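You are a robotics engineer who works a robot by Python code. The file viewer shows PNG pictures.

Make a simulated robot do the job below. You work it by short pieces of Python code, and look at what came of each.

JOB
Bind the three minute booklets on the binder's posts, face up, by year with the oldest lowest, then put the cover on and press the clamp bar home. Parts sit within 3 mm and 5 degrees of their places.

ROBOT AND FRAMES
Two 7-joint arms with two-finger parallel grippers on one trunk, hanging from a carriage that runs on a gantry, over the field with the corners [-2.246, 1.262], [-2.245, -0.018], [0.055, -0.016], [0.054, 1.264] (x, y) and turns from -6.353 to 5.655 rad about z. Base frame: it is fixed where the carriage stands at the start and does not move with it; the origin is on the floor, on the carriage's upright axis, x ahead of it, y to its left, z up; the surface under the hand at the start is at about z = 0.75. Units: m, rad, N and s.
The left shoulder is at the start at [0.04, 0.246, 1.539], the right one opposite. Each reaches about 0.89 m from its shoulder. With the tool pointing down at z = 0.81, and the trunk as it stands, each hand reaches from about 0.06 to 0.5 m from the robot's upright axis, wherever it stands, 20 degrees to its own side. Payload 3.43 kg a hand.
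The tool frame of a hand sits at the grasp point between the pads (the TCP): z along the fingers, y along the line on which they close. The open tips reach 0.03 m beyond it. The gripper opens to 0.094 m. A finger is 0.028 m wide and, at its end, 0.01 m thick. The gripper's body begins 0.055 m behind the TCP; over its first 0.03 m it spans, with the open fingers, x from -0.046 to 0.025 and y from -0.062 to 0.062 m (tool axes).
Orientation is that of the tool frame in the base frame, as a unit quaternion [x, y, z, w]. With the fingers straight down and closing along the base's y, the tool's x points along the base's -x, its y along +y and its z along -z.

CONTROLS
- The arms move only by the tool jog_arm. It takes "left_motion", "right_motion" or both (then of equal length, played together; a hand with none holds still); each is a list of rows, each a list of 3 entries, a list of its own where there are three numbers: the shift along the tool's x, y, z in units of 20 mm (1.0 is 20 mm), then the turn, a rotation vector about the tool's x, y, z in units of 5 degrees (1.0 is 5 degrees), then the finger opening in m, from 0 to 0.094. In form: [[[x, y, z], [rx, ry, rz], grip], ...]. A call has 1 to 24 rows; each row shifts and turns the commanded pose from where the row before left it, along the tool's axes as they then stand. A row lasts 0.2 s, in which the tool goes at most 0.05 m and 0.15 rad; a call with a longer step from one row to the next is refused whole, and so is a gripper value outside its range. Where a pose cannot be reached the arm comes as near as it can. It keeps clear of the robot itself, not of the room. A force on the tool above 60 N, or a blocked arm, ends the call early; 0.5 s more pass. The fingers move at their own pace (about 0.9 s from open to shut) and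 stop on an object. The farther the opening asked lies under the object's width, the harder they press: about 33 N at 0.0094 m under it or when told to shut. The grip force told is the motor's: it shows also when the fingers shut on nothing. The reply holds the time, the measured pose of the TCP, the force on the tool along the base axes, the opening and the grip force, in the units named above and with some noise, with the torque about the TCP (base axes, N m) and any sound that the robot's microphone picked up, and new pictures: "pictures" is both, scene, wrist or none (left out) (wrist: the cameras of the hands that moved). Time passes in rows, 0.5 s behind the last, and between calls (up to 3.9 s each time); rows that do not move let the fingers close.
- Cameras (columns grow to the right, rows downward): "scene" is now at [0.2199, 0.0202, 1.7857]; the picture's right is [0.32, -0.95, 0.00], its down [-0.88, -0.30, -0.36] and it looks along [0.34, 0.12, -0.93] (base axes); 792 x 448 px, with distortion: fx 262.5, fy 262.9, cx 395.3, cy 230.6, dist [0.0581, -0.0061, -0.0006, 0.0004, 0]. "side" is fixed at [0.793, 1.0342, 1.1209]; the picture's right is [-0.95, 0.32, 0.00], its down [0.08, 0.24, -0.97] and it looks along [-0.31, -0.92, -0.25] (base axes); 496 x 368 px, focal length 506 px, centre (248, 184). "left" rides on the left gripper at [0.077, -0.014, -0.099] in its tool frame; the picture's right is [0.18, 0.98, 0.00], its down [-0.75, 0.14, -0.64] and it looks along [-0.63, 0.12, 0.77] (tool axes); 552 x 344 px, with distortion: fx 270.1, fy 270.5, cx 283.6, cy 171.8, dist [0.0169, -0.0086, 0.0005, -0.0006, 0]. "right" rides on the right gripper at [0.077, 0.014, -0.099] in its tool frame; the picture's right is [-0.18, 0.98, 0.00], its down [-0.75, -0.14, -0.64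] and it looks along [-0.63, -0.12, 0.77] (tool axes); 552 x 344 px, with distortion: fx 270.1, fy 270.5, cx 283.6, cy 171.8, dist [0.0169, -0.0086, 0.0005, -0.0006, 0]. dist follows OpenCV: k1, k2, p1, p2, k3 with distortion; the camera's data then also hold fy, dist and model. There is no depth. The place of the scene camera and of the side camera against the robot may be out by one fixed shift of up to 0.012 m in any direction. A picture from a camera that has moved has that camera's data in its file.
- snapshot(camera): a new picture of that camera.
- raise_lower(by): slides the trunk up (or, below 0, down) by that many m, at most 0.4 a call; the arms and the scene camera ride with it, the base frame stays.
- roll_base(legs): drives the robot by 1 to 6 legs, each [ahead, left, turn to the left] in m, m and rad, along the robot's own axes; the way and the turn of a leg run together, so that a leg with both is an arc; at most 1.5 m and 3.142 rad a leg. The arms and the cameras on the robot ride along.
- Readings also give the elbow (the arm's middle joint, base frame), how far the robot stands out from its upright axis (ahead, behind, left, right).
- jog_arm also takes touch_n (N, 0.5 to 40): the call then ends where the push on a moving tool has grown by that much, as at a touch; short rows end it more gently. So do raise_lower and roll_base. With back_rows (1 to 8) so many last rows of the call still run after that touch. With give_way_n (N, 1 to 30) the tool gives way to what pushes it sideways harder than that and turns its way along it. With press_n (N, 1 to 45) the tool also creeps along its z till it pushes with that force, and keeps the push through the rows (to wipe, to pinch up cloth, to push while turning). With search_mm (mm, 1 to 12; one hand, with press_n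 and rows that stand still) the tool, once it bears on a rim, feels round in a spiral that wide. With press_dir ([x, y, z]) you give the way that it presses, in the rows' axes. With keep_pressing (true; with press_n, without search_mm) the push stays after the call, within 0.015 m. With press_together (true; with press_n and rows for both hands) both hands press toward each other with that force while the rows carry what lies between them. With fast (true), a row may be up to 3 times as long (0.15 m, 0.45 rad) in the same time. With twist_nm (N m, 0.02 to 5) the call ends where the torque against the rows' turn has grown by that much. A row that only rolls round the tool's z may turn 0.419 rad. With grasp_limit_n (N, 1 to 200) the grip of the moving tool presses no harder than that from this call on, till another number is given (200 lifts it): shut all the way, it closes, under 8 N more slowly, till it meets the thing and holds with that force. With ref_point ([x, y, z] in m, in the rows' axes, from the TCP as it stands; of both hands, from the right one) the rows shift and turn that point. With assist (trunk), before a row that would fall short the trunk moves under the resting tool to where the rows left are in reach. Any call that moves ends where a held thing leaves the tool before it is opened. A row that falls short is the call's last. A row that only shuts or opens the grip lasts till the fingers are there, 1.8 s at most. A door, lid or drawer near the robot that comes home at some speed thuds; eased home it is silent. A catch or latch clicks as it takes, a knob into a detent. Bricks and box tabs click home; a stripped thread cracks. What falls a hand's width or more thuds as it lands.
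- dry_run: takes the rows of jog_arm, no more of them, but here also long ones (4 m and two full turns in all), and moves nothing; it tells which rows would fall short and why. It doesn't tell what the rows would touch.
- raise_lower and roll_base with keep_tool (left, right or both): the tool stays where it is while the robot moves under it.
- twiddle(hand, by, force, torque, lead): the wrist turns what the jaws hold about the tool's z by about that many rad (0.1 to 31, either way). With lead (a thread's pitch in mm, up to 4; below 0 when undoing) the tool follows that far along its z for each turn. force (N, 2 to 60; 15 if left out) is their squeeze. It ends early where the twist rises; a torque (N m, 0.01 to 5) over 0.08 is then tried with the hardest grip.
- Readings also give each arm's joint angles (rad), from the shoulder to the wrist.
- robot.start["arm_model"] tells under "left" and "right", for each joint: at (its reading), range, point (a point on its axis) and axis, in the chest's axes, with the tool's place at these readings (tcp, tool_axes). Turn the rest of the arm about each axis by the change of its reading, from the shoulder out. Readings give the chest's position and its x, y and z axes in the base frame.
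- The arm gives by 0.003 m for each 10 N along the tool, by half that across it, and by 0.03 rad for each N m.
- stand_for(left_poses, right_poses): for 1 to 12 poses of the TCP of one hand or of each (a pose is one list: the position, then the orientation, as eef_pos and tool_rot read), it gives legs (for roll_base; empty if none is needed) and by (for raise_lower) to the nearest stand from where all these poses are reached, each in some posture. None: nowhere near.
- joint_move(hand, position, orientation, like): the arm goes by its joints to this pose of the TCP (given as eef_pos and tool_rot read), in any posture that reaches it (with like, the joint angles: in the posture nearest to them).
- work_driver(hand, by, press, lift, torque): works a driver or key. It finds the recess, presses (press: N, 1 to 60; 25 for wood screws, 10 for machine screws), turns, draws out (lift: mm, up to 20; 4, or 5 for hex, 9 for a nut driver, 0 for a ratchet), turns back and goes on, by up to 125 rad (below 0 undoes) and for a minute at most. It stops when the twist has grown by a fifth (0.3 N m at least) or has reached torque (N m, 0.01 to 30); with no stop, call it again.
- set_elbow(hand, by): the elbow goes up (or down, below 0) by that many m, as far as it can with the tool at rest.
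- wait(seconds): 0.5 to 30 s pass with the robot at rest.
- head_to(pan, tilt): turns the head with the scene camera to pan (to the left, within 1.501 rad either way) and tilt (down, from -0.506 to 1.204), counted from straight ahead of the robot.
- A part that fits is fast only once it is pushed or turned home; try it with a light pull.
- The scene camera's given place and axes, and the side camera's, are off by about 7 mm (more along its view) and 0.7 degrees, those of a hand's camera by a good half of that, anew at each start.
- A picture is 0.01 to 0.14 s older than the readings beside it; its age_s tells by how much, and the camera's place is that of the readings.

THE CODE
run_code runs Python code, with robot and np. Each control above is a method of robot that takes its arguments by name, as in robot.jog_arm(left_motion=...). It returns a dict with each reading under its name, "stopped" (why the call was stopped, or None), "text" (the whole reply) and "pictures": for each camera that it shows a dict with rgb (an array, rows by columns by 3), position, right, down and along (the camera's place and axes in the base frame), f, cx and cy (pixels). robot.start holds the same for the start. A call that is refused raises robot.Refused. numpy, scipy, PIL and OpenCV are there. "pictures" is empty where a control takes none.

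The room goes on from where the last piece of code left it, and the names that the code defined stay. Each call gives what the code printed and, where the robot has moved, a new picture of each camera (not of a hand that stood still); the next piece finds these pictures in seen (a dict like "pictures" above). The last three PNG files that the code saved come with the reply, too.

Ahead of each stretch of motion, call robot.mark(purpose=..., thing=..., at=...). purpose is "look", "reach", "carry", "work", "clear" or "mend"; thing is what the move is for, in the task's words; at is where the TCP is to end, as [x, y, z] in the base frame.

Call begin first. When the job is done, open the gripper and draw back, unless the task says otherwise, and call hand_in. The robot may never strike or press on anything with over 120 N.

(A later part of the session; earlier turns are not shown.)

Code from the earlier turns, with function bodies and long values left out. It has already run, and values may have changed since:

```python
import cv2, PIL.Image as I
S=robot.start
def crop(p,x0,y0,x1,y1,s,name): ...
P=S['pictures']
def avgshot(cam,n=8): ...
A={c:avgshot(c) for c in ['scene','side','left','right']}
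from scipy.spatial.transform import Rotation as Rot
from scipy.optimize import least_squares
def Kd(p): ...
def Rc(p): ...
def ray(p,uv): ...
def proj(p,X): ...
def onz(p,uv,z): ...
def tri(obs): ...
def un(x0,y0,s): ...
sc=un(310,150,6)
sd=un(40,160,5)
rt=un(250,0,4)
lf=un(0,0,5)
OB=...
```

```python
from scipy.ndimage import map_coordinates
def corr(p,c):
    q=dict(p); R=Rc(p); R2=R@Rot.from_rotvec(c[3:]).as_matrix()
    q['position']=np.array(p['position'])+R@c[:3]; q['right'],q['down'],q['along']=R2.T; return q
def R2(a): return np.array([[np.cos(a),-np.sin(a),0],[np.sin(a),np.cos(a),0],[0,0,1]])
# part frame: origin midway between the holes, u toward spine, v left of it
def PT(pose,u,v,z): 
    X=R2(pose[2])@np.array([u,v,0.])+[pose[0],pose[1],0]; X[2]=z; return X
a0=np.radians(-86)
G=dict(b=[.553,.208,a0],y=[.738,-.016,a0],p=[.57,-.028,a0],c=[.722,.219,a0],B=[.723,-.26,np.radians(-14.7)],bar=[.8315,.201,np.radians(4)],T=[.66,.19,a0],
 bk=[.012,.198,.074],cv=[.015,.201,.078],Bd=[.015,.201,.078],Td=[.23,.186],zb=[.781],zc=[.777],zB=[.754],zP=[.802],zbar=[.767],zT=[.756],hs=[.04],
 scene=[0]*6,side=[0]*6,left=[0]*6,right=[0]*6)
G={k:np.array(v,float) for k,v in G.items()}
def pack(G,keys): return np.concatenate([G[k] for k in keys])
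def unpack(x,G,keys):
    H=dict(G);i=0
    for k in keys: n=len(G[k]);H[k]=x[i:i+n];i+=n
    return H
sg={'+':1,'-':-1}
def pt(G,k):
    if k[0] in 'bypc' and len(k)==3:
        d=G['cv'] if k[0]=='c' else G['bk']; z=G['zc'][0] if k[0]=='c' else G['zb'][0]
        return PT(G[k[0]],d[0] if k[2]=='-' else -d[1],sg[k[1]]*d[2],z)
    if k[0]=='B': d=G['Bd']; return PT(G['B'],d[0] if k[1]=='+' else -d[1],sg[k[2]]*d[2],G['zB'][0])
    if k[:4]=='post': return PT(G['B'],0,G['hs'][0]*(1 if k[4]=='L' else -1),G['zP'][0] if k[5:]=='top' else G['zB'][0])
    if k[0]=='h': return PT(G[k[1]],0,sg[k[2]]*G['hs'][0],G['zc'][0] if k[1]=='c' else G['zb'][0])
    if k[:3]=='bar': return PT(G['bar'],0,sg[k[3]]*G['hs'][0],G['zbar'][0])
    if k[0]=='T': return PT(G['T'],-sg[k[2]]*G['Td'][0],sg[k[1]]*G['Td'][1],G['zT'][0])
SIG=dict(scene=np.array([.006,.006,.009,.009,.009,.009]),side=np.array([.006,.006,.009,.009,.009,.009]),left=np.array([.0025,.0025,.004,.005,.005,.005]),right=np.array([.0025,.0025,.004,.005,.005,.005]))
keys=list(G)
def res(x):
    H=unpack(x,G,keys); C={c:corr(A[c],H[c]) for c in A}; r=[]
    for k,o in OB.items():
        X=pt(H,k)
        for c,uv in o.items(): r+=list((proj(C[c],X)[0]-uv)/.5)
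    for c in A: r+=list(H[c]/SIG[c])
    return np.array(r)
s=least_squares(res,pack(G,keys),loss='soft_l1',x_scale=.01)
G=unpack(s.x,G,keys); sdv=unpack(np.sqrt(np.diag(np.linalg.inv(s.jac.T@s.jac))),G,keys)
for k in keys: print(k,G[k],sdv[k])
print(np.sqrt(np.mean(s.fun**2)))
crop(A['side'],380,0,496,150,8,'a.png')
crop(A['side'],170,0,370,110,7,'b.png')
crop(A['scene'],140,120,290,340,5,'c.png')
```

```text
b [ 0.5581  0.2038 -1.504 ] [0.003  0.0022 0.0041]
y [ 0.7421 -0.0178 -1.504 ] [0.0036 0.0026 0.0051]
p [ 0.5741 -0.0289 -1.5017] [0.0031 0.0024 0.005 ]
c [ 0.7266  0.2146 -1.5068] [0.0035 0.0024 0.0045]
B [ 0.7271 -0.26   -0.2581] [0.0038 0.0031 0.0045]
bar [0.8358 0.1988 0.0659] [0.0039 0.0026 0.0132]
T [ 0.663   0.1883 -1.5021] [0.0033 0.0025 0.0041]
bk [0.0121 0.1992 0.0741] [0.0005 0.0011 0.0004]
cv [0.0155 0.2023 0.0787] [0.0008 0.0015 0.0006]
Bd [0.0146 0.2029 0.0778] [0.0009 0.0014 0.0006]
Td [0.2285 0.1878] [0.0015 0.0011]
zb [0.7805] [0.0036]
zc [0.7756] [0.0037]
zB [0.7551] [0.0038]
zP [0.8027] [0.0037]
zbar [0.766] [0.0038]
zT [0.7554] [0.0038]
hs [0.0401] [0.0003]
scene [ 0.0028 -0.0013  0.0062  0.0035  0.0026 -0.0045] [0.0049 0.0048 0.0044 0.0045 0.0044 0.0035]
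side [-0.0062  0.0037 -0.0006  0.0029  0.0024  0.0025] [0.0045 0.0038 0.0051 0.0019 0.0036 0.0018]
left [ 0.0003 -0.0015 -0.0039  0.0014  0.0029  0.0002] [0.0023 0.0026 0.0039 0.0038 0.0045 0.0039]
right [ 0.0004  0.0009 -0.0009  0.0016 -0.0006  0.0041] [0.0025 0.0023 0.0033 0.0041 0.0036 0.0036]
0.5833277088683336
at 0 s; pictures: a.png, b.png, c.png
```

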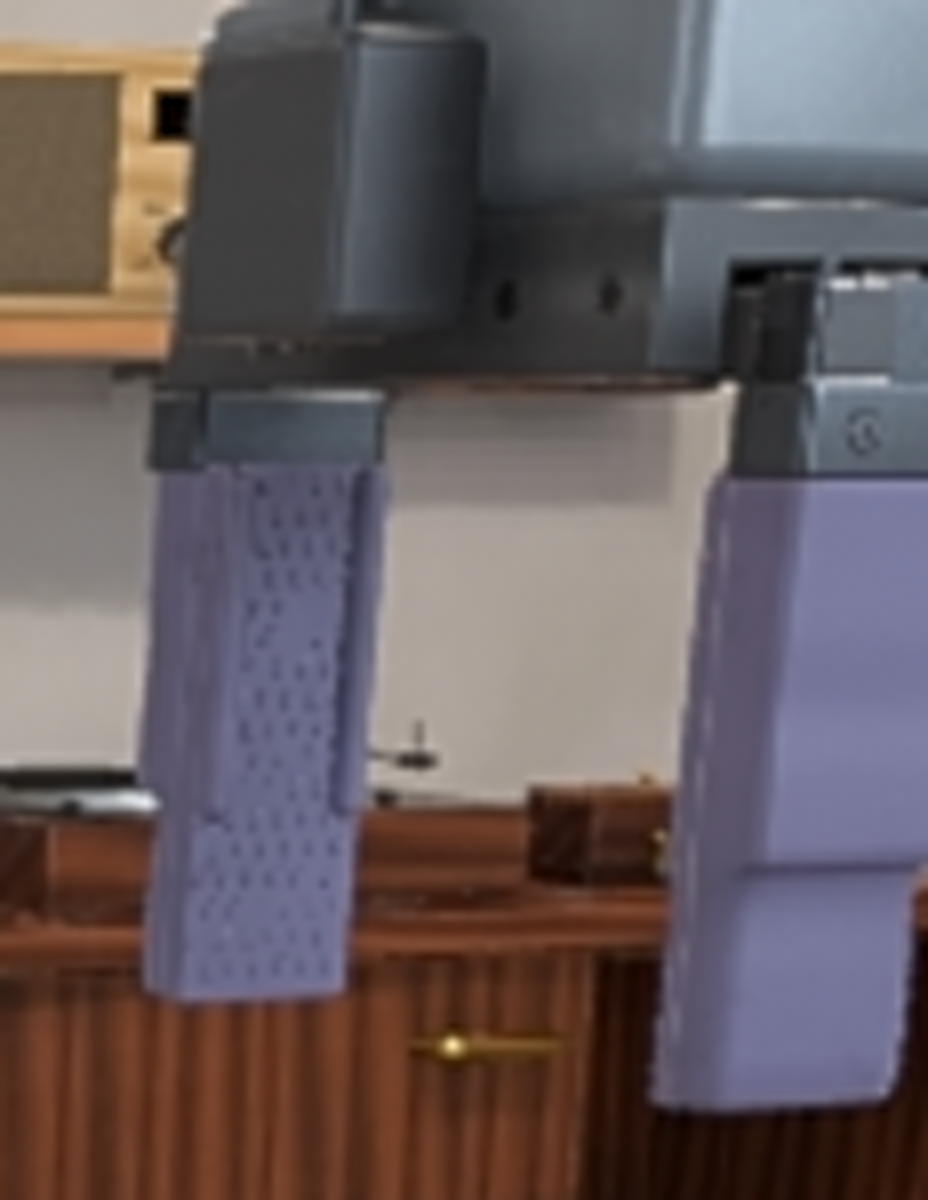

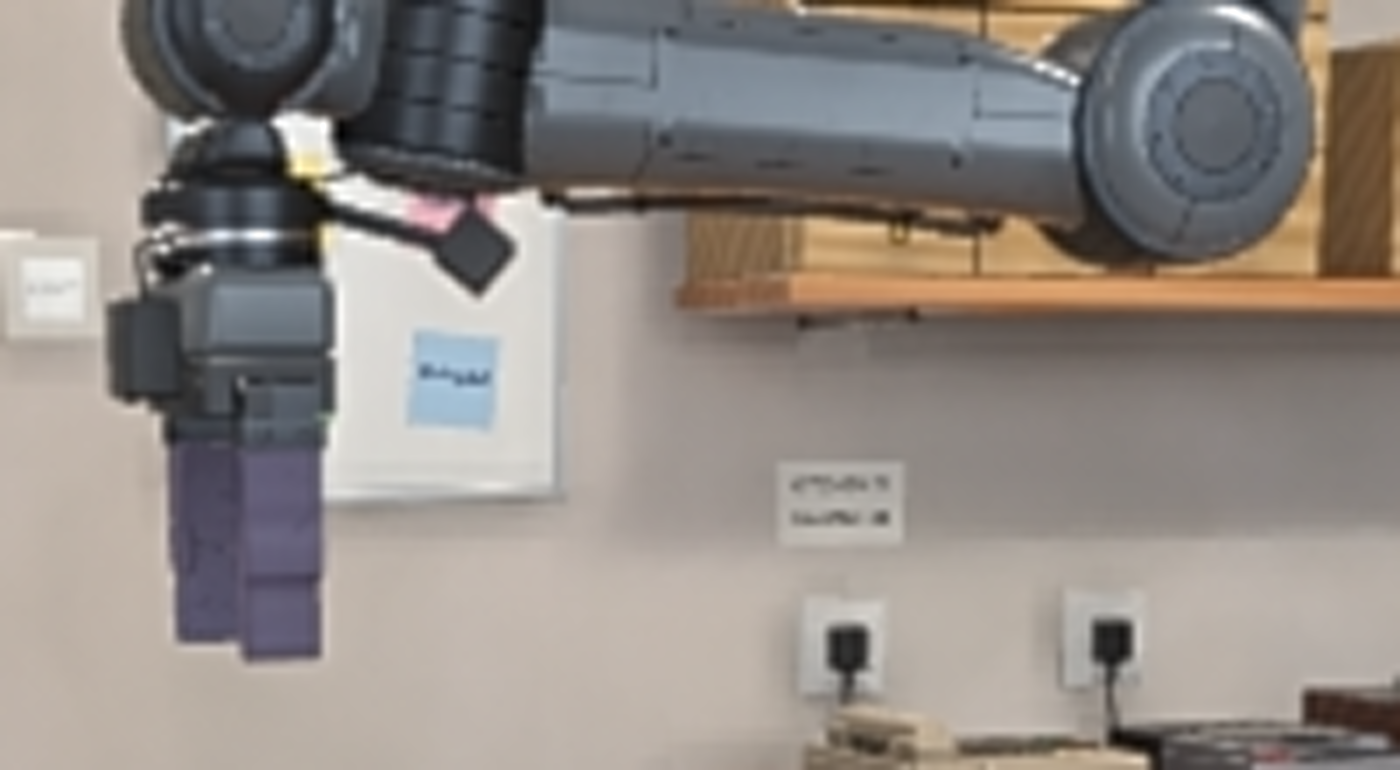

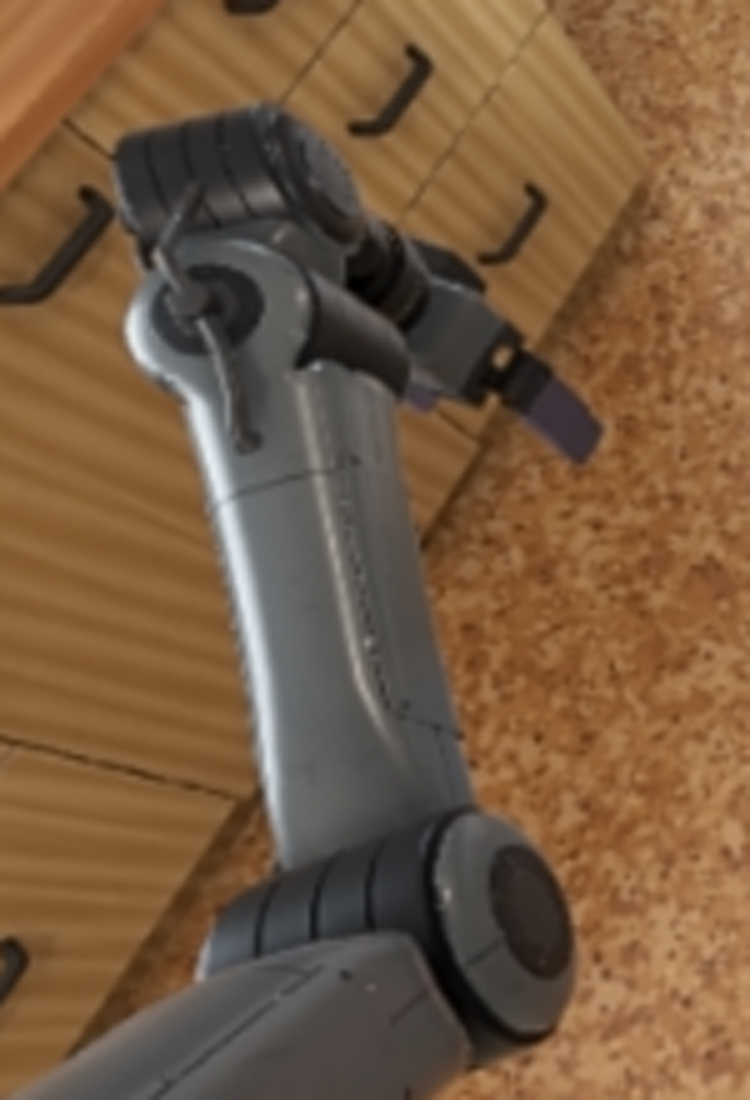

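```python
def pose(r,h): return np.array(r[h+'_eef_pos'],float),Rot.from_quat(r[h+'_tool_rot']).as_matrix()
pl,Rl=pose(S,'left'); pr,Rr=pose(S,'right')
s1=un(380,0,8); s2=un(170,0,7); s3=un(140,120,5)
G['fw']=np.array([.0125]); G['ft']=np.array([.01])
def fpts(H):
    w=H['fw'][0]; t=H['ft'][0]
    L=lambda x,y,z: pl+Rl@[x,y,z]; Rr_=lambda x,y,z: pr+Rr@[x,y,z]
    return [('side',L(-w,-.047,.03),s1(178,1001)),('side',L(w,-.047,.03),s1(346,998)),('side',L(-w,.047,.03),s1(650,1103)),
     ('side',L(w,.047+t,.03),s1(897,1102)),('side',L(-w,-.047-t,.03),s1(143,994)),
     ('side',Rr_(-w,.047,.03),s2(242,660)),('side',Rr_(w,.047+t,.03),s2(321,659)),('side',Rr_(-w,-.047-t,.03),s2(177,641)),
     ('scene',L(w,-.047-t,.03),s3(583,466)),('scene',L(-w,-.047-t,.03),s3(606,428))]
keys=list(G)
def res2(x):
    H=unpack(x,G,keys); C={c:corr(A[c],H[c]) for c in A}; r=list(res(x))
    for c,X,uv in fpts(H): r+=list((proj(C[c],X)[0]-uv)/.8)
    return np.array(r)
s=least_squares(res2,pack(G,keys),loss='soft_l1',x_scale=.01)
G=unpack(s.x,G,keys); sdv=unpack(np.sqrt(np.diag(np.linalg.inv(s.jac.T@s.jac))),G,keys)
for k in keys: print(k,G[k],sdv[k])
print(s.fun[-20:])
C={c:corr(A[c],G[c]) for c in A}
def onplane(p,uv,X0,n):
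    o,v=ray(p,uv); n=np.array(n,float); return o+v*((np.array(X0)-o)@n)/(v@n)
# rail corner, housing corner
for nm,uv,x in [('rail low',s1(650,372),-.023),('rail hi',s1(665,203),-.023),('hous',s1(690,130),-.025),('step',s1(752,868),-.014),('fing top',s1(800,480),-.014)]:
    print(nm,Rl.T@(onplane(C['side'],uv,pl+Rl@[x,0,0],[1,0,0])-pl))
# thickness
for nm,k,uv in [('blue',pt(G,'b++'),sd(941,729)),('blue',pt(G,'b-+'),sd(1394,636)),('yel',pt(G,'y-+'),sd(661,454)),('yel',pt(G,'y++'),sd(239,517)),('pink',pt(G,'p++'),sd(720,445)),('cov',pt(G,'c++'),sd(308,859)),('tray',pt(G,'T++'),sd(140,980))]:
    print(nm,k,onplane(C['side'],uv,k,[0.3,0.92,0]))
s4=un(0,0,3)
print('table',onz(C['side'],s4(1100,925),.75),onz(C['side'],s4(148,537),.75),onz(C['side'],s4(608,502),.75),onz(C['scene'],sc(272,50),.75))
print('stamp',tri([(C['side'],s4(1197,632)),(C['scene'],(332,312))]))
print('pad',onz(C['scene'],(372,320),.76),'cloth',onz(C['scene'],(463,317),.75),onz(C['scene'],(449,374),.75))
print('scanner',onz(C['side'],s4(1272,555),.75),onz(C['side'],s4(1115,500),.75))
print('left counter',[onz(C['scene'],uv,.9) for uv in [(213,66),(0,310)]],onz(C['scene'],(268,155),0))
```

```text
b [ 0.5558  0.2027 -1.503 ] [0.0013 0.0017 0.0034]
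y [ 0.7397 -0.0183 -1.5019] [0.0016 0.0023 0.0041]
p [ 0.5722 -0.0295 -1.5002] [0.0013 0.0022 0.0042]
c [ 0.7238  0.2136 -1.5048] [0.0017 0.0018 0.0036]
B [ 0.7252 -0.2599 -0.256 ] [0.0015 0.0028 0.0038]
bar [0.8327 0.198  0.0669] [0.002  0.0021 0.0131]
T [ 0.6605  0.1874 -1.5003] [0.0016 0.002  0.003 ]
bk [0.012  0.1989 0.0739] [0.0005 0.0009 0.0004]
cv [0.0155 0.202  0.0785] [0.0008 0.0013 0.0005]
Bd [0.0146 0.2024 0.0777] [0.0009 0.0011 0.0006]
Td [0.2282 0.1873] [0.0013 0.0009]
zb [0.7791] [0.0013]
zc [0.774] [0.0014]
zB [0.7539] [0.0016]
zP [0.8014] [0.0016]
zbar [0.7645] [0.0015]
zT [0.754] [0.0015]
hs [0.04] [0.0003]
scene [ 0.0028  0.0014  0.0093  0.0033  0.0028 -0.0066] [0.0048 0.0041 0.0032 0.0041 0.0043 0.0023]
side [-0.0027  0.0055  0.0038  0.0034  0.0004  0.0023] [0.0026 0.001  0.0034 0.0013 0.0023 0.0016]
left [-0.0007 -0.0037 -0.004   0.0036  0.003   0.    ] [0.0018 0.0028 0.0025 0.0043 0.0038 0.0038]
right [ 0.0001 -0.0004 -0.0001  0.0031 -0.0002  0.0019] [0.0024 0.0018 0.0017 0.0038 0.0035 0.0028]
fw [0.0138] [0.0006]
ft [0.0104] [0.0011]
[ 1.2237  0.4558  0.3442 -0.4793 -0.3359 -0.0911 -0.4471  0.1309 -0.0106  0.1204 -0.2537 -0.1135  0.3982  0.0715 -0.3393 -0.1703  0.2644  0.4612
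  0.2895  0.385 ]
rail low [-0.0229  0.0455 -0.0561]
rail hi [-0.0229  0.0453 -0.0749]
hous [-0.0248  0.0505 -0.0825]
step [-0.014   0.0602  0.0003]
fing top [-0.0139  0.0612 -0.0439]
blue [0.616  0.4061 0.7791] [0.6154 0.4063 0.7708]
blue [0.4686 0.3961 0.7791] [0.4689 0.396  0.7718]
yel [0.6523 0.1751 0.7791] [0.653  0.1749 0.7709]
yel [0.7997 0.1853 0.7791] [0.7994 0.1853 0.771 ]
pink [0.6318 0.1741 0.7791] [0.6312 0.1743 0.7713]
cov [0.7889 0.4203 0.774 ] [0.7887 0.4204 0.7708]
tray [0.8312 0.4282 0.754 ] [0.8311 0.4282 0.7495]
table [0.4125 0.4424 0.75  ] [ 0.8928 -0.5745  0.75  ] [ 0.4139 -0.5819  0.75  ] [0.8888 0.441  0.75  ]
stamp (array([0.2231, 0.243 , 0.8233]), [np.float64(0.0012777350895014099), np.float64(0.0012777350895015118)])
pad [0.2432 0.1097 0.76  ] cloth [ 0.3633 -0.2034  0.75  ] [ 0.1686 -0.1995  0.75  ]
scanner [-0.1329 -0.143   0.75  ] [-0.124  -0.4062  0.75  ]
left counter [array([1.0303, 1.1541, 0.9   ]), array([-0.0692,  1.1458,  0.9   ])] [1.1666 1.4117 0.    ]
at 0 s; pictures: none, as the robot has not moved
```

```python
AM=S['arm_model']
def fk(h,q,cp,cR):
    m=AM[h]; R=np.eye(3); t=np.zeros(3); pts=[]; axs=[]
    for i in range(7):
        p=np.array(m['point'][i]); a=np.array(m['axis'][i]); a=a/np.linalg.norm(a)
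        pts.append(R@p+t); axs.append(R@a)
        Ri=cv2.Rodrigues(a*(q[i]-m['at'][i]))[0]
        t=R@(p-Ri@p)+t; R=R@Ri
    tcp=R@np.array(m['tcp'])+t; Rt=R@np.array(m['tool_axes']).T
    return cp+cR@tcp,cR@Rt,np.array(pts)@cR.T+cp,np.array(axs)@cR.T
def ik(h,p,R,cp,cR,q0,w=.002):
    rg=np.array(AM[h]['range']); q0=np.clip(q0,rg[:,0]+.031,rg[:,1]-.031)
    def f(q):
        a,b,_,_=fk(h,q,cp,cR)
        return np.r_[a-p,.3*cv2.Rodrigues(b@R.T)[0].ravel(),w*(q-q0)]
    s=least_squares(f,q0,bounds=(rg[:,0]+.03,rg[:,1]-.03))
    return s.x,np.linalg.norm(s.fun[:6]),np.min(np.minimum(s.x-rg[:,0],rg[:,1]-s.x))
def Rside(yaw,pitch,h='left'):
    y,p=np.radians(yaw),np.radians(pitch)
    z=np.array([np.cos(y)*np.cos(p),np.sin(y)*np.cos(p),-np.sin(p)])
    x=np.array([np.sin(y),-np.cos(y),0])*(1 if h=='left' else -1)
    return np.array([x,np.cross(z,x),z]).T
def path_ik(h,wps,cp,cR,q0,n=6):
    p0,R0,_,_=fk(h,q0,cp,cR); q=np.array(q0); out=[]
    for nm,p,R in wps:
        rv=Rot.from_matrix(R@R0.T).as_rotvec()
        for s in np.linspace(0,1,n+1)[1:]:
            q,e,m=ik(h,p0+(np.array(p)-p0)*s,Rot.from_rotvec(rv*s).as_matrix()@R0,cp,cR,q)
        p0,R0=np.array(p),R; out.append((nm,q,e,m,fk(h,q,cp,cR)[2]))
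    return out
WL=[('blue',[.542,.40,.815],Rside(-86,8)),('place',[.533,-.21,.805],Rside(-14.7,4)),('pink',[.558,.17,.815],Rside(-86,15)),('place',[.533,-.21,.805],Rside(-14.7,4)),('cover',[.71,.415,.815],Rside(-86,8))]
WR=[('yel',[.74,-.03,.815],Rside(94,10,'right')),('bar',[.833,.198,.786],Rside(94,90,'right')),('barP',[.725,-.26,.81],Rside(-14.7,90,'right'))]
for bx,by,hd,cz in [(0,0,0,1.2),(.05,0,0,1.2),(.05,.15,0,1.2),(.05,.15,0,1.12),(.05,.25,0,1.15),(.05,.15,20,1.15),(.05,.15,-15,1.2)]:
    cp=np.array([bx,by,cz]); cR=R2(np.radians(hd)); print(bx,by,hd,cz)
    for h,W in (('left',WL),('right',WR[:1])):
        for nm,q,e,m,pts in path_ik(h,W,cp,cR,S[h+'_joint angles']): print('  ',nm,np.round(q,2),round(e,4),round(m,2),'elbow',np.round(pts[3],2),'j5',np.round(pts[4],2))
def PQ(p,R): return list(map(float,p))+list(map(float,Rot.from_matrix(R).as_quat()))
print(robot.stand_for(left_poses=[PQ(p,R) for _,p,R in WL])['text'])
print(robot.stand_for(left_poses=[PQ(p,R) for _,p,R in WL],right_poses=[PQ(p,R) for _,p,R in WR[:1]])['text'])
```

```text
0 0 0 1.2
   blue [ 0.95  0.47  1.42  0.06  0.17 -1.98 -0.83] 0.0052 0.03 elbow [0.28 0.43 1.04] j5 [0.49 0.55 0.89]
   place [ 0.81 -0.37  2.54  0.49  1.44 -1.72 -2.9 ] 0.2384 0.03 elbow [0.25 0.14 0.96] j5 [0.39 0.1  0.71]
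   pink [ 1.09  0.11  1.22  0.06  1.44 -1.73 -1.9 ] 0.0192 0.03 elbow [0.34 0.31 1.05] j5 [0.59 0.33 0.92]
   place [ 0.81 -0.37  2.54  0.49  1.44 -1.72 -2.9 ] 0.2384 0.03 elbow [0.25 0.14 0.96] j5 [0.39 0.1  0.71]
   cover [ 1.06  0.36  1.48  0.18  0.   -1.79 -0.53] 0.1074 0.14 elbow [0.31 0.4  1.05] j5 [0.54 0.51 0.93]
   yel [ 1.09 -0.13  1.38  0.18  0.   -1.46 -0.46] 0.0788 0.14 elbow [ 0.34 -0.23  1.05] j5 [ 0.6  -0.21  0.92]
0.05 0 0 1.2
   blue [ 0.89  0.49  1.48  0.06  0.05 -1.98 -0.76] 0.043 0.03 elbow [0.31 0.43 1.02] j5 [0.51 0.56 0.86]
   place [ 0.68 -0.37  2.54  0.38  1.44 -1.75 -2.97] 0.23 0.03 elbow [0.27 0.14 0.93] j5 [0.4  0.08 0.68]
   pink [ 1.51 -0.12  2.54  1.17  1.44 -0.28 -2.64] 0.1244 0.03 elbow [0.43 0.22 1.15] j5 [0.57 0.35 0.94]
   place [ 0.68 -0.37  2.54  0.38  1.44 -1.75 -2.97] 0.23 0.03 elbow [0.27 0.14 0.93] j5 [0.4  0.08 0.68]
   cover [ 1.03  0.39  1.48  0.18  0.   -1.87 -0.57] 0.0745 0.14 elbow [0.35 0.4  1.05] j5 [0.57 0.53 0.92]
   yel [ 1.07 -0.13  1.38  0.18  0.   -1.52 -0.49] 0.0411 0.14 elbow [ 0.39 -0.23  1.04] j5 [ 0.64 -0.21  0.91]
0.05 0.15 0 1.2
   blue [ 0.78  0.23  1.9   0.06 -1.21 -1.98  0.43] 0.0606 0.03 elbow [0.31 0.5  0.96] j5 [0.51 0.56 0.77]
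   place [ 0.52 -0.37  0.16  0.06 -0.92  0.69  0.49] 0.2563 0.03 elbow [0.28 0.28 0.94] j5 [0.4  0.17 0.7 ]
   pink [ 0.83 -0.01  0.82  0.06 -1.44 -0.99  0.78] 0.0607 0.03 elbow [0.35 0.42 0.99] j5 [0.56 0.4  0.79]
   place [ 0.52 -0.37  0.16  0.06 -0.92  0.69  0.49] 0.2563 0.03 elbow [0.28 0.28 0.94] j5 [0.4  0.17 0.7 ]
   cover [ 1.03  0.2   1.49  0.18 -0.   -1.76 -0.54] 0.0269 0.14 elbow [0.37 0.49 1.03] j5 [0.61 0.57 0.89]
   yel [ 1.07  0.07  1.38  0.18  0.   -1.71 -0.52] 0.0487 0.14 elbow [ 0.39 -0.15  1.04] j5 [ 0.64 -0.19  0.91]
0.05 0.15 0 1.12
   blue [ 0.9   0.23  1.88  0.06 -1.21 -1.98  0.53] 0.1091 0.03 elbow [0.34 0.5  0.91] j5 [0.56 0.56 0.74]
   place [ 0.6  -0.37  0.18  0.06 -0.98  0.67  0.47] 0.2841 0.03 elbow [0.29 0.28 0.87] j5 [0.43 0.17 0.65]
   pink [ 0.94 -0.05  1.18  0.06 -1.44 -1.37  0.86] 0.0974 0.03 elbow [0.37 0.41 0.93] j5 [0.6  0.38 0.76]
   place [ 0.6  -0.37  0.18  0.06 -0.98  0.67  0.47] 0.2841 0.03 elbow [0.29 0.28 0.87] j5 [0.43 0.17 0.65]
   cover [ 1.1   0.22  1.57  0.15 -0.35 -1.83 -0.14] 0.0004 0.11 elbow [0.38 0.5  0.97] j5 [0.62 0.58 0.85]
   yel [ 1.16  0.08  1.38  0.18  0.   -1.78 -0.43] 0.0203 0.14 elbow [ 0.4  -0.15  0.99] j5 [ 0.66 -0.19  0.88]
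0.05 0.25 0 1.15
   blue [ 0.91 -0.37  1.45  0.95  0.09 -1.98 -0.68] 0.1176 0.03 elbow [0.35 0.4  0.95] j5 [0.57 0.53 0.82]
   place [ 0.78 -0.37  2.54  0.06  0.55 -0.97 -1.82] 0.3872 0.03 elbow [0.3  0.39 0.9 ] j5 [0.49 0.28 0.73]
   pink [ 1.11 -0.15  2.54  0.06  1.43 -0.41 -1.97] 0.0734 0.03 elbow [0.38 0.46 0.98] j5 [0.64 0.41 0.86]
   place [ 0.78 -0.37  2.54  0.06  0.55 -0.97 -1.82] 0.3872 0.03 elbow [0.3  0.39 0.9 ] j5 [0.49 0.28 0.73]
   cover [ 1.14  0.01  1.36  0.27  0.63 -1.76 -1.03] 0.0002 0.23 elbow [0.4  0.53 1.01] j5 [0.66 0.58 0.9 ]
   yel [ 1.13  0.21  1.38  0.18  0.   -1.85 -0.49] 0.0498 0.14 elbow [ 0.39 -0.1   1.02] j5 [ 0.64 -0.17  0.9 ]
0.05 0.15 20 1.15
   blue [ 1.14 -0.1   0.95  0.06  1.17 -1.98 -1.63] 0.0203 0.03 elbow [0.3  0.5  1.02] j5 [0.55 0.55 0.9 ]
   place [ 0.54 -0.37  2.54  0.06  1.09 -1.11 -2.5 ] 0.3891 0.03 elbow [0.17 0.34 0.86] j5 [0.35 0.29 0.64]
   pink [ 1.18 -0.35  2.03  0.06  1.44 -0.76 -1.86] 0.021 0.03 elbow [0.31 0.41 1.01] j5 [0.58 0.4  0.92]
   place [ 0.54 -0.37  2.54  0.06  1.09 -1.11 -2.5 ] 0.3891 0.03 elbow [0.17 0.34 0.86] j5 [0.35 0.29 0.64]
   cover [ 1.15 -0.14  1.33  0.18  0.   -1.68 -0.44] 0.0712 0.14 elbow [0.3  0.49 1.02] j5 [0.56 0.56 0.9 ]
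   yel [ 0.94  0.44  1.92  0.12 -0.97 -1.98  0.37] 0.0001 0.03 elbow [ 0.45 -0.15  0.97] j5 [ 0.68 -0.2   0.82]
0.05 0.15 -15 1.2
   blue [ 0.83  0.46  1.32  0.06  1.14 -1.98 -1.83] 0.1065 0.03 elbow [0.41 0.49 1.01] j5 [0.62 0.55 0.83]
   place [ 0.76 -0.37  2.54  0.43  1.44 -1.9  -2.97] 0.2841 0.03 elbow [0.32 0.22 0.95] j5 [0.44 0.14 0.7 ]
   pink [ 1.53 -0.21  2.54  1.38  1.44 -0.54 -2.63] 0.1079 0.03 elbow [0.46 0.24 1.16] j5 [0.6  0.34 0.93]
   place [ 0.76 -0.37  2.54  0.43  1.44 -1.9  -2.97] 0.2841 0.03 elbow [0.32 0.22 0.95] j5 [0.44 0.14 0.7 ]
   cover [ 0.91  0.37  1.87  0.32 -0.57 -1.98 -0.09] 0.0002 0.03 elbow [0.42 0.46 1.  ] j5 [0.63 0.57 0.84]
   yel [ 1.1  -0.18  1.26  0.18  0.   -1.62 -0.48] 0.0969 0.14 elbow [ 0.33 -0.15  1.05] j5 [ 0.58 -0.18  0.93]
legs: [[0.0548, 0.0747, 0.0], [0.0, 0.0, -0.524]]
by: -0.6
legs: None
by: None
at 0 s; pictures: scene, side
```

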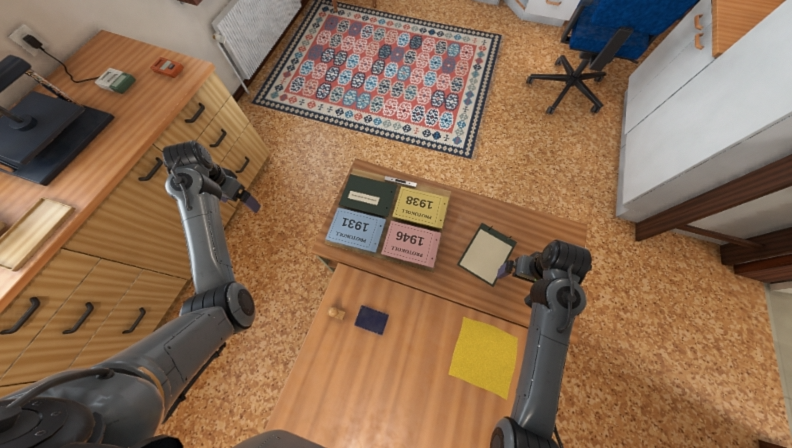

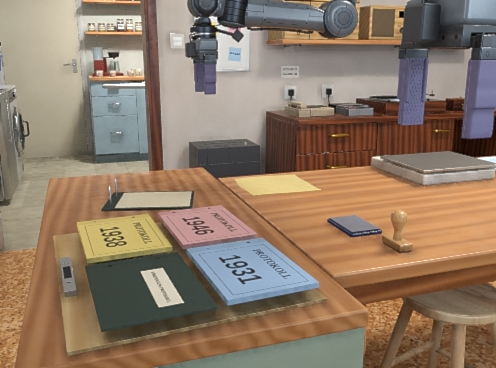

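```python
def bfk(h,Q):
    m=AM[h]; N=len(Q); R=np.tile(np.eye(3),(N,1,1)); t=np.zeros((N,3)); pts=[];axs=[]
    for i in range(7):
        p=np.array(m['point'][i]); a=np.array(m['axis'][i]); a=a/np.linalg.norm(a)
        pts.append(R@p+t); axs.append(R@a)
        K=np.array([[0,-a[2],a[1]],[a[2],0,-a[0]],[-a[1],a[0],0]]); d=(Q[:,i]-m['at'][i])[:,None,None]
        Ri=np.eye(3)+np.sin(d)*K+(1-np.cos(d))*(K@K)
        t=np.einsum('nij,nj->ni',R,p-Ri@p)+t; R=R@Ri
    return R@np.array(m['tcp'])+t,R@np.array(m['tool_axes']).T,np.stack(pts,1),np.stack(axs,1)
def bik(h,Pt,Rt,Q,it=50,mg=.12):
    rg=np.array(AM[h]['range']); lo=rg[:,0]+mg; hi=rg[:,1]-mg; lo[3]=.45
    Q=np.clip(Q,lo,hi)
    for k in range(it):
        p,R,pts,ax=bfk(h,Q)
        e=np.concatenate([Pt-p,.3*Rot.from_matrix(Rt@R.transpose(0,2,1)).as_rotvec()],1)
        J=np.concatenate([np.cross(ax,p[:,None]-pts),.3*ax],2).transpose(0,2,1)
        for rep in range(2):
            dq=np.einsum('nij,ni->nj',J,np.linalg.solve(J@J.transpose(0,2,1)+4e-4*np.eye(6),e[...,None])[...,0])
            blk=((Q<=lo)&(dq<0))|((Q>=hi)&(dq>0)); J=J*(~blk)[:,None,:]
        dq*=np.minimum(1,.4/np.maximum(np.abs(dq).max(1),1e-9))[:,None]
        Q=np.clip(Q+dq,lo,hi)
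    return Q,np.linalg.norm(e,axis=1),pts
SEEDS=np.array([[.3,.3,.5,1.4,0,0,0],[.8,.8,1.2,1.2,0,0,-1],[.8,.3,1.2,1.,0,-1.4,-.6],[0,.3,0,1.8,0,0,-1.5],[.5,1.2,1.5,1.5,0,.8,0],[0,.3,0,1.8,0,0,1.5]])
def feas(h,p,R,stands):
    st=np.array(stands,float); n=len(st); k=len(SEEDS)
    cR=np.array([R2(np.radians(a)) for a in st[:,2]]); cp=st[:,[0,1,3]]
    Pt=np.einsum('nji,nj->ni',cR,np.array(p)-cp); Rt=cR.transpose(0,2,1)@R
    Q,e,pts=bik(h,np.repeat(Pt,k,0),np.repeat(Rt,k,0),np.tile(SEEDS,(n,1)),40)
    z=pts[:,:,2]+np.repeat(cp[:,2],k)[:,None]
    ok=(e<.001)&(z[:,3]>.88)&(z[:,4]>.825)
    return ok.reshape(n,k).any(1)
hds=list(range(-90,91,15)); bys=[0,.1,.2,.3,.45,.6]; czs=[1.05,1.15,1.25]
def show(nm,h,p,R):
    f=feas(h,p,R,[(.05,by,hd,cz) for by in bys for cz in czs for hd in hds]).reshape(len(bys),len(czs),len(hds))
    print(nm,h)
    for i,by in enumerate(bys): print('  %.2f '%by,' | '.join(''.join('#' if v else ('.' if hd else ':') for v,hd in zip(f[i,j],hds)) for j in range(len(czs))))
import time;t=time.time()
for h in ('left','right'):
  for nm,p,y,pi in [('blueF',[.542,.40,.815],-86,8),('placeF',[.533,-.21,.805],-14.7,4),('pinkF',[.558,.17,.815],-86,15),('yelF',[.726,.18,.815],-86,25),('coverF',[.71,.415,.815],-86,8),
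    ('blueN',[.476,.29,.815],4,8),('pinkN',[.49,.06,.815],4,8),('covN',[.64,.30,.815],4,15),('placeN',[.62,-.31,.80],75.3,6),('yelS',[.74,-.03,.815],94,10)]:
    show(nm,h,p,Rside(y,pi,h))
print(time.time()-t)
```

```text
blueF left
  0.00  .....###..... | ....####..... | ...####......
  0.10  ....#####.... | ....#####.... | ..######.....
  0.20  ...###:.#.... | ...######.... | ..######.....
  0.30  ...#..:.##... | ..#######.... | .#######.....
  0.45  ......:.#.... | #####.:##.... | ########.....
  0.60  ......:#..... | ###...:#..... | #######......
placeF left
  0.00  .....##...... | .....#:...... | ######:......
  0.10  ....##:...... | ....#.:...... | #####.:......
  0.20  ...##.:...... | ...#..:...... | ####..:......
  0.30  ..##..:...... | .##...:...... | ##....:......
  0.45  ##....:...... | #.....:...... | ......:......
  0.60  ......:...... | ......:...... | ......:......
pinkF left
  0.00  ...##.:.#.... | ...######.... | ..######.....
  0.10  ...#..:.#.... | .########.... | .#######.....
  0.20  ......:.#.... | #####.###.... | ########.....
  0.30  ......:##.... | ####..:#..... | #######......
  0.45  ......#...... | ##....#...... | #######......
  0.60  #...##:...... | #.#.##:...... | #####.:......
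yelF left
  0.00  ...####...... | ..#####...... | .#####:......
  0.10  ..#####...... | .######...... | .#####:......
  0.20  .###.##...... | #######...... | ######:......
  0.30  ####.##...... | ######:...... | ######:......
  0.45  ###.##:...... | #####.:...... | #####.:......
  0.60  #####.:...... | ####..:...... | ###...:......
coverF left
  0.00  ....##:...... | ......:...... | ......:......
  0.10  ....###...... | ...###:...... | ......:......
  0.20  ...####...... | ..####:...... | .####.:......
  0.30  ..#####...... | ..#####...... | ######:......
  0.45  ###...#...... | #######...... | ######:......
  0.60  .....##...... | ######:...... | #####.:......
blueN left
  0.00  ......:...... | ....##:...... | ....########.
  0.10  ......:##.... | ....##:#..... | ...#########.
  0.20  ......:##.... | ...###:...... | ..##########.
  0.30  ......:##.... | .###..:#..... | .#########...
  0.45  ......:...... | ......:...... | ......:......
  0.60  ......:...... | ......:...... | ....#.:......
pinkN left
  0.00  ......:##.... | ..###.:#..... | .##########..
  0.10  ......:#..... | .##...:#..... | .########....
  0.20  ......:...... | ......:...... | ..####:......
  0.30  ......:...... | ......:...... | ......:......
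  0.45  ......:...... | ......:...... | ...#..:......
  0.60  ..#...:...... | ......:...... | #.....:......
covN left
  0.00  ...##.:###... | ..###.:.##... | ##########...
  0.10  ....#.####... | ..##..:###... | .#########...
  0.20  ....#####.... | .##.#####.... | .########....
  0.30  ...######.... | #..#####..... | ########.....
  0.45  ....###...... | ....###...... | ######:......
  0.60  ....##:...... | ...##.:...... | #####.:......
placeN left
  0.00  ##....:...... | ##....:...... | #.....:......
  0.10  #.....:...... | ......:...... | ......:......
  0.20  ......:...... | ......:...... | ......:......
  0.30  ......:...... | ......:...... | ......:......
  0.45  ......:...... | ......:...... | ......:......
  0.60  ......:...... | ......:...... | ......:......
yelS left
  0.00  ####..:...... | ####..:...... | ###...:......
  0.10  ###...:...... | ###...:...... | ......:......
  0.20  ##....:...... | #.....:...... | ......:......
  0.30  ......:...... | ......:...... | ......:......
  0.45  ......:...... | ......:...... | ......:......
  0.60  ......:...... | ......:...... | ......:......
blueF right
  0.00  ......:...... | ......:...... | ......:......
  0.10  ......:....## | ......:....## | ......:......
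  0.20  ......:....## | ......:....## | ......:....##
  0.30  ......:.....# | ......:.....# | ......:...###
  0.45  ......:....## | ......:....## | ......:....##
  0.60  ......:...#.# | ......:...### | ......:...###
placeF right
  0.00  ...###:...... | ......:..#... | ...#########.
  0.10  ..#..##...... | ......:..#... | ..#########..
  0.20  ..#...##..... | ......:.##... | ..#########..
  0.30  ..#...##..... | ..#...####... | ...##########
  0.45  ...######..#. | ...#########. | ....#######..
  0.60  ....######... | .....####.... | ......:......
pinkF right
  0.00  ......:.....# | ......:...### | ......:....##
  0.10  ......:.....# | ......:....## | ......:..#.##
  0.20  ......:....## | ......:....## | ......:....##
  0.30  ......:....## | ......:....## | ......:...###
  0.45  ......:...### | ......:...### | ......:..####
  0.60  ...#..:.##### | ....#.:.##### | .....#:######
yelF right
  0.00  ......:..#### | ......:...### | ......:....##
  0.10  ......:..#### | ......:..#### | ......:...###
  0.20  ......:.#.### | ......:.##### | ......:..####
  0.30  ......:..#### | ......:..#### | ......:.#####
  0.45  ......:..#### | ......#.##### | ......:######
  0.60  ......####### | ......####### | ......:######
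coverF right
  0.00  ......:...... | ......:...... | ......:......
  0.10  ......:.....# | ......:.....# | ......:......
  0.20  ......:....## | ......:....## | ......:......
  0.30  ......:..#### | ......:...### | ......:....##
  0.45  ......:.#.### | ......:.##### | ......:..####
  0.60  ......:..#### | ......:..#### | ......:.#####
blueN right
  0.00  ......:...... | ......:...... | ......:.#....
  0.10  ......#...... | ......:...... | ......:#####.
  0.20  .....#:...... | ......#...##. | ....########.
  0.30  ....##:...... | .....#:.###.. | .###########.
  0.45  .....#:...... | ......:##.... | .#########...
  0.60  ......:...... | ......:##.... | .########....
pinkN right
  0.00  .....##...... | ......#...### | ....#########
  0.10  ....###...... | .....#:.###.. | ..##########.
  0.20  .....##...... | .....#:##.... | .#########...
  0.30  ......:...... | ......:##.... | .#########...
  0.45  .#....:...... | .#....:##.... | ..########...
  0.60  .##..#:...... | ..##########. | ...#########.
covN right
  0.00  ......:###... | ......:####.. | ......:.#####
  0.10  ......####... | ......#####.. | ......:######
  0.20  .....#####... | .....######.# | ......#######
  0.30  ....######... | .....#####.#. | .....########
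  0.45  ...####...... | ....##:..##.. | ....########.
  0.60  ...##.:.##... | ...##.:####.. | ...##########
placeN right
  0.00  .....#####... | .....#####... | ......#####..
  0.10  .....####.... | ......####... | ......:.#....
  0.20  ......###.... | ......:...... | ......:......
  0.30  ......:...... | ......:...... | ......:......
  0.45  ......:...... | ......:...... | ......:......
  0.60  ......:...... | ......:...... | ......:......
yelS right
  0.00  ......######. | ......:#####. | ......:.#####
  0.10  ......#####.. | ......:####.. | ......:.####.
  0.20  ......:###... | ......:.###.. | ......:..#...
  0.30  ......:###... | ......:..#... | ......:......
  0.45  ......:...... | ......:...... | ......:......
  0.60  ......:...... | ......:...... | ......:......
6.430236101150513
at 0 s; pictures: none, as the robot has not moved
```

```python
rng=np.random.default_rng(0)
def best(h,p,R,cp,cR,n=150,cond=None,all_=False):
    rg=np.array(AM[h]['range']); Q0=rng.uniform(rg[:,0],rg[:,1],(n,7)); Q0[:,0]=rng.uniform(-.3,1.4,n);Q0[:,1]=rng.uniform(-.3,1.2,n)
    Q,e,pts=bik(h,cR.T@(np.array(p)-cp),cR.T@R,Q0,60,.02)
    m=np.minimum(Q-rg[:,0],rg[:,1]-Q); m[:,3]-=.3; m=m.min(1); ok=(e<5e-4)&(pts[:,3,2]+cp[2]>.88)&(pts[:,4,2]+cp[2]>.83)
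    if cond is not None: ok&=cond(Q)
    if not ok.any(): return None
    if all_: return Q[ok],m[ok],pts[ok]@cR.T+cp
    i=np.argmax(np.where(ok,m,-9)); return Q[i],m[i],pts[i]@cR.T+cp
L=[('blueF',[.542,.40,.805],-86,7),('bluePre',[.539,.45,.81],-86,7),('placeF',[.533,-.21,.805],-14.7,3),('placeOut',[.48,-.195,.84],-14.7,15),('pinkF',[.558,.17,.825],-86,12),('yelF',[.726,.18,.825],-86,12),('yelPre',[.723,.23,.84],-86,12),('cover',[.71,.415,.805],-86,7)]
for st in [(.05,0,-20,1.24),(.05,0,-20,1.2),(.05,0,-30,1.22),(.05,.08,-35,1.22),(.05,.15,-42,1.2)]:
    cp=np.array([st[0],st[1],st[3]]);cR=R2(np.radians(st[2])); print(st)
    for nm,p,y,pi in L:
        b=best('left',p,Rside(y,pi),cp,cR,cond=lambda Q:Q[:,5]>0)
        print('  ',nm,None if b is None else (np.round(b[0],2),round(float(b[1]),2),np.round(b[2][3],2),np.round(b[2][4],2)))
    for nm,p,R in [('press',[.715,-.033,.795],Rside(15,35,'right')),('press2',[.68,-.035,.795],Rside(15,35,'right'))]:
        b=best('right',p,R,cp,cR); print('  ',nm,None if b is None else (np.round(b[0],2),round(float(b[1]),2)))
```

```text
(0.05, 0, -20, 1.24)
   blueF (array([ 0.04,  1.2 , -0.86,  0.89, -0.01,  1.6 ,  2.27]), 0.41, array([0.3, 0.5, 1.1]), array([0.48, 0.58, 0.89]))
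   bluePre (array([ 0.13,  1.15, -0.94,  0.64,  0.02,  1.78,  2.29]), 0.22, array([0.31, 0.48, 1.08]), array([0.48, 0.61, 0.89]))
   placeF (array([ 0.07, -0.23, -0.81,  1.16,  0.94,  0.15,  1.67]), 0.18, array([0.18, 0.11, 0.92]), array([ 0.28, -0.14,  0.83]))
   placeOut (array([-0.25, -0.35, -0.66,  1.59,  0.74,  0.01,  1.23]), 0.05, array([0.08, 0.11, 0.93]), array([ 0.23, -0.13,  0.91]))
   pinkF (array([-0.08,  1.04, -0.34,  1.49, -0.69,  0.82,  1.94]), 0.73, array([0.28, 0.48, 1.06]), array([0.52, 0.4 , 0.93]))
   yelF (array([ 0.83,  0.88, -1.44,  0.74,  0.  ,  1.26,  2.53]), 0.41, array([0.42, 0.38, 1.08]), array([0.65, 0.38, 0.91]))
   yelPre (array([ 0.82,  0.95, -1.45,  0.72,  0.03,  1.34,  2.56]), 0.38, array([0.42, 0.4 , 1.09]), array([0.65, 0.42, 0.92]))
   cover None
   press (array([ 0.9 , -0.18, -1.44,  0.73, -0.08, -0.42,  2.69]), 0.22)
   press2 (array([ 0.82, -0.05, -1.39,  0.98, -0.04, -0.54,  2.59]), 0.35)
(0.05, 0, -20, 1.2)
   blueF (array([-0.19,  1.29, -0.61,  1.06,  0.07,  1.54,  2.38]), 0.46, array([0.29, 0.52, 1.09]), array([0.47, 0.58, 0.88]))
   bluePre (array([-0.08,  1.28, -0.7 ,  0.87, -0.03,  1.7 ,  2.29]), 0.31, array([0.29, 0.51, 1.08]), array([0.48, 0.62, 0.89]))
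   placeF (array([-0.04, -0.29, -0.67,  1.36,  0.77,  0.17,  1.43]), 0.11, array([0.14, 0.11, 0.88]), array([ 0.28, -0.14,  0.83]))
   placeOut None
   pinkF (array([-0.19,  1.04, -0.14,  1.6 , -0.77,  0.76,  1.98]), 0.61, array([0.27, 0.49, 1.02]), array([0.52, 0.4 , 0.92]))
   yelF (array([ 0.85,  0.99, -1.36,  0.92, -0.21,  1.18,  2.41]), 0.59, array([0.42, 0.41, 1.07]), array([0.66, 0.38, 0.92]))
   yelPre (array([ 0.86,  1.06, -1.38,  0.89, -0.2 ,  1.27,  2.42]), 0.56, array([0.41, 0.43, 1.08]), array([0.65, 0.42, 0.93]))
   cover None
   press (array([ 0.91, -0.11, -1.35,  0.9 , -0.14, -0.53,  2.64]), 0.29)
   press2 (array([ 0.84, -0.01, -1.34,  1.11, -0.11, -0.64,  2.61]), 0.39)
(0.05, 0, -30, 1.22)
   blueF (array([-0.71,  1.2 , -0.11,  1.01, -0.18,  1.61,  2.09]), 0.4, array([0.32, 0.49, 1.1 ]), array([0.49, 0.57, 0.9 ]))
   bluePre (array([-0.59,  1.18, -0.24,  0.79, -0.03,  1.78,  2.22]), 0.23, array([0.32, 0.49, 1.09]), array([0.48, 0.61, 0.89]))
   placeF (array([-0.05, -0.19, -0.64,  1.39,  0.92,  0.15,  1.54]), 0.21, array([0.18, 0.12, 0.89]), array([ 0.28, -0.14,  0.83]))
   placeOut (array([-0.31, -0.36, -0.56,  1.75,  0.78,  0.  ,  1.18]), 0.04, array([0.08, 0.11, 0.92]), array([ 0.23, -0.13,  0.91]))
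   pinkF (array([-0.6 ,  0.95,  0.24,  1.62, -0.76,  0.8 ,  1.9 ]), 0.56, array([0.28, 0.48, 1.05]), array([0.52, 0.4 , 0.93]))
   yelF (array([ 0.41,  1.14, -0.87,  1.  , -0.35,  1.16,  2.25]), 0.66, array([0.43, 0.41, 1.08]), array([0.67, 0.38, 0.93]))
   yelPre (array([ 0.37,  1.2 , -0.83,  0.95, -0.41,  1.26,  2.2 ]), 0.61, array([0.42, 0.42, 1.09]), array([0.67, 0.42, 0.94]))
   cover None
   press None
   press2 (array([ 0.91, -0.27, -1.52,  0.8 , -0.13, -0.45,  2.7 ]), 0.13)
(0.05, 0.08, -35, 1.22)
   blueF (array([-0.75,  1.08,  0.21,  1.12, -1.08,  1.37,  1.37]), 0.38, array([0.33, 0.55, 1.09]), array([0.54, 0.6 , 0.9 ]))
   bluePre (array([-0.73,  1.2 , -0.02,  0.97, -0.99,  1.61,  1.33]), 0.4, array([0.36, 0.55, 1.11]), array([0.55, 0.63, 0.91]))
   placeF (array([ 0.12, -0.31, -0.61,  1.13,  1.03,  0.18,  1.62]), 0.09, array([0.21, 0.12, 0.91]), array([ 0.28, -0.14,  0.83]))
   placeOut None
   pinkF (array([-0.54,  0.72,  0.36,  1.72, -0.93,  0.57,  1.86]), 0.5, array([0.27, 0.51, 0.99]), array([0.53, 0.41, 0.92]))
   yelF (array([ 0.14,  1.1 , -0.48,  1.15, -0.5 ,  0.96,  2.16]), 0.82, array([0.44, 0.47, 1.06]), array([0.68, 0.4 , 0.93]))
   yelPre (array([ 0.01,  1.18, -0.38,  1.16, -0.47,  1.05,  2.18]), 0.82, array([0.43, 0.49, 1.08]), array([0.67, 0.44, 0.94]))
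   cover None
   press None
   press2 (array([ 0.96, -0.23, -1.54,  0.77, -0.19, -0.31,  2.71]), 0.17)
(0.05, 0.15, -42, 1.2)
   blueF (array([-0.96,  0.79,  0.62,  1.41, -1.09,  1.11,  1.51]), 0.19, array([0.29, 0.61, 1.05]), array([0.53, 0.61, 0.9 ]))
   bluePre (array([-0.97,  0.9 ,  0.57,  1.21, -1.31,  1.27,  1.24]), 0.16, array([0.32, 0.61, 1.07]), array([0.55, 0.65, 0.91]))
   placeF (array([ 0.29, -0.37, -0.58,  0.94,  1.15,  0.14,  1.68]), 0.03, array([0.24, 0.13, 0.91]), array([ 0.28, -0.14,  0.83]))
   placeOut None
   pinkF (array([-0.52,  0.47,  0.55,  1.85, -1.08,  0.36,  1.86]), 0.37, array([0.26, 0.51, 0.93]), array([0.53, 0.42, 0.91]))
   yelF (array([-0.15,  0.98,  0.04,  1.31, -0.73,  0.74,  2.05]), 0.74, array([0.44, 0.51, 1.01]), array([0.69, 0.41, 0.92]))
   yelPre (array([-0.34,  1.06,  0.15,  1.35, -0.65,  0.84,  2.11]), 0.81, array([0.43, 0.54, 1.04]), array([0.68, 0.45, 0.94]))
   cover (array([-0.48,  1.16, -0.1 ,  0.91, -0.04,  1.47,  2.4 ]), 0.54, array([0.42, 0.56, 1.06]), array([0.64, 0.6 , 0.88]))
   press None
   press2 (array([ 1.03, -0.3 , -1.52,  0.63, -0.29, -0.14,  2.67]), 0.1)
at 0 s; pictures: none, as the robot has not moved
```

```python
def bestN(h,p,R,stands,q0,k=14,cond=None):
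    st=np.array(stands,float); n=len(st); rg=np.array(AM[h]['range'])
    cR=np.array([R2(np.radians(a)) for a in st[:,2]]); cp=st[:,[0,1,3]]
    Pt=np.einsum('nji,nj->ni',cR,np.array(p)-cp); Rt=cR.transpose(0,2,1)@R
    Q0=np.array(q0)+rng.normal(0,.5,(n*k,7))
    Q,e,pts=bik(h,np.repeat(Pt,k,0),np.repeat(Rt,k,0),Q0,40,.02)
    z=pts[:,:,2]+np.repeat(cp[:,2],k)[:,None]
    m=np.minimum(Q-rg[:,0],rg[:,1]-Q); m[:,3]-=.3; m=m.min(1)
    ok=(e<.001)&(z[:,3]>.88)&(z[:,4]>.825)
    if cond is not None: ok&=cond(Q)
    return np.where(ok,m,-1).reshape(n,k).max(1)
ST=[(.05,by,hd,cz) for by in (-.01,.05,.1,.15) for hd in range(-70,-9,10) for cz in (1.2,1.24,1.28,1.32)]
L=[('blueF',[.542,.395,.808],-86,7),('bluePre',[.539,.44,.81],-86,7),('placeF',[.533,-.21,.808],-14.7,4),('placeOut',[.492,-.2,.81],-14.7,7),('cover',[.71,.415,.805],-86,7)]
M=np.array([bestN('left',p,Rside(y,pi),ST,[0,.5,-.6,1.2,.3,.8,1.8],cond=lambda Q:Q[:,5]>-.5) for nm,p,y,pi in L]).T
Mr=bestN('right',[.69,-.035,.795],Rside(15,35,'right'),ST,[.9,0,0,1,0,0,1.5])
for s_,m,r in zip(ST,M,Mr):
    if m[:4].min()>.08: print(s_,np.round(m,2),round(r,2))
```

```text
(0.05, -0.01, -40, 1.24) [ 0.27  0.1   0.36  0.33 -1.  ] -1.0
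(0.05, -0.01, -30, 1.24) [ 0.36  0.19  0.34  0.33 -1.  ] -1.0
(0.05, -0.01, -20, 1.24) [ 0.39  0.22  0.25  0.26 -1.  ] 0.26
(0.05, -0.01, -10, 1.2) [ 0.45  0.3   0.15  0.12 -1.  ] 0.45
(0.05, -0.01, -10, 1.24) [ 0.38  0.15  0.17  0.27 -1.  ] 0.44
(0.05, 0.05, -50, 1.24) [ 0.12  0.16  0.29  0.2  -1.  ] -1.0
(0.05, 0.05, -50, 1.28) [ 0.25  0.15  0.27  0.25 -1.  ] -1.0
(0.05, 0.05, -40, 1.24) [ 0.18  0.29  0.27  0.24 -1.  ] -1.0
(0.05, 0.05, -40, 1.28) [ 0.4   0.28  0.25  0.22 -1.  ] -1.0
(0.05, 0.05, -30, 1.2) [ 0.23  0.37  0.1   0.11 -1.  ] 0.08
(0.05, 0.05, -30, 1.24) [ 0.55  0.42  0.18  0.23 -1.  ] 0.06
(0.05, 0.05, -30, 1.28) [ 0.49  0.34  0.16  0.18 -1.  ] -1.0
(0.05, 0.05, -20, 1.2) [ 0.64  0.5   0.11  0.15 -1.  ] 0.26
(0.05, 0.05, -20, 1.24) [ 0.58  0.45  0.08  0.14 -1.  ] 0.35
(0.05, 0.1, -60, 1.28) [ 0.15  0.16  0.24  0.21 -1.  ] -1.0
(0.05, 0.1, -50, 1.24) [ 0.15  0.2   0.21  0.18 -1.  ] -1.0
(0.05, 0.1, -50, 1.28) [ 0.31  0.28  0.21  0.17 -1.  ] -1.0
(0.05, 0.1, -50, 1.32) [ 0.36  0.27  0.16  0.14 -1.  ] -1.0
(0.05, 0.1, -40, 1.24) [ 0.24  0.25  0.18  0.17 -1.  ] -1.0
(0.05, 0.1, -40, 1.28) [ 0.35  0.43  0.11  0.14 -1.  ] -1.0
(0.05, 0.15, -70, 1.28) [ 0.13  0.14  0.23  0.19 -1.  ] -1.0
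(0.05, 0.15, -70, 1.32) [ 0.25  0.17  0.22  0.15 -1.  ] -1.0
(0.05, 0.15, -60, 1.28) [ 0.18  0.2   0.2   0.15 -1.  ] -1.0
(0.05, 0.15, -60, 1.32) [ 0.26  0.26  0.15  0.13 -1.  ] -1.0
(0.05, 0.15, -50, 1.24) [0.14 0.16 0.15 0.14 0.35] -1.0
(0.05, 0.15, -50, 1.28) [ 0.21  0.28  0.09  0.12 -1.  ] -1.0
at 0 s; pictures: none, as the robot has not moved
```

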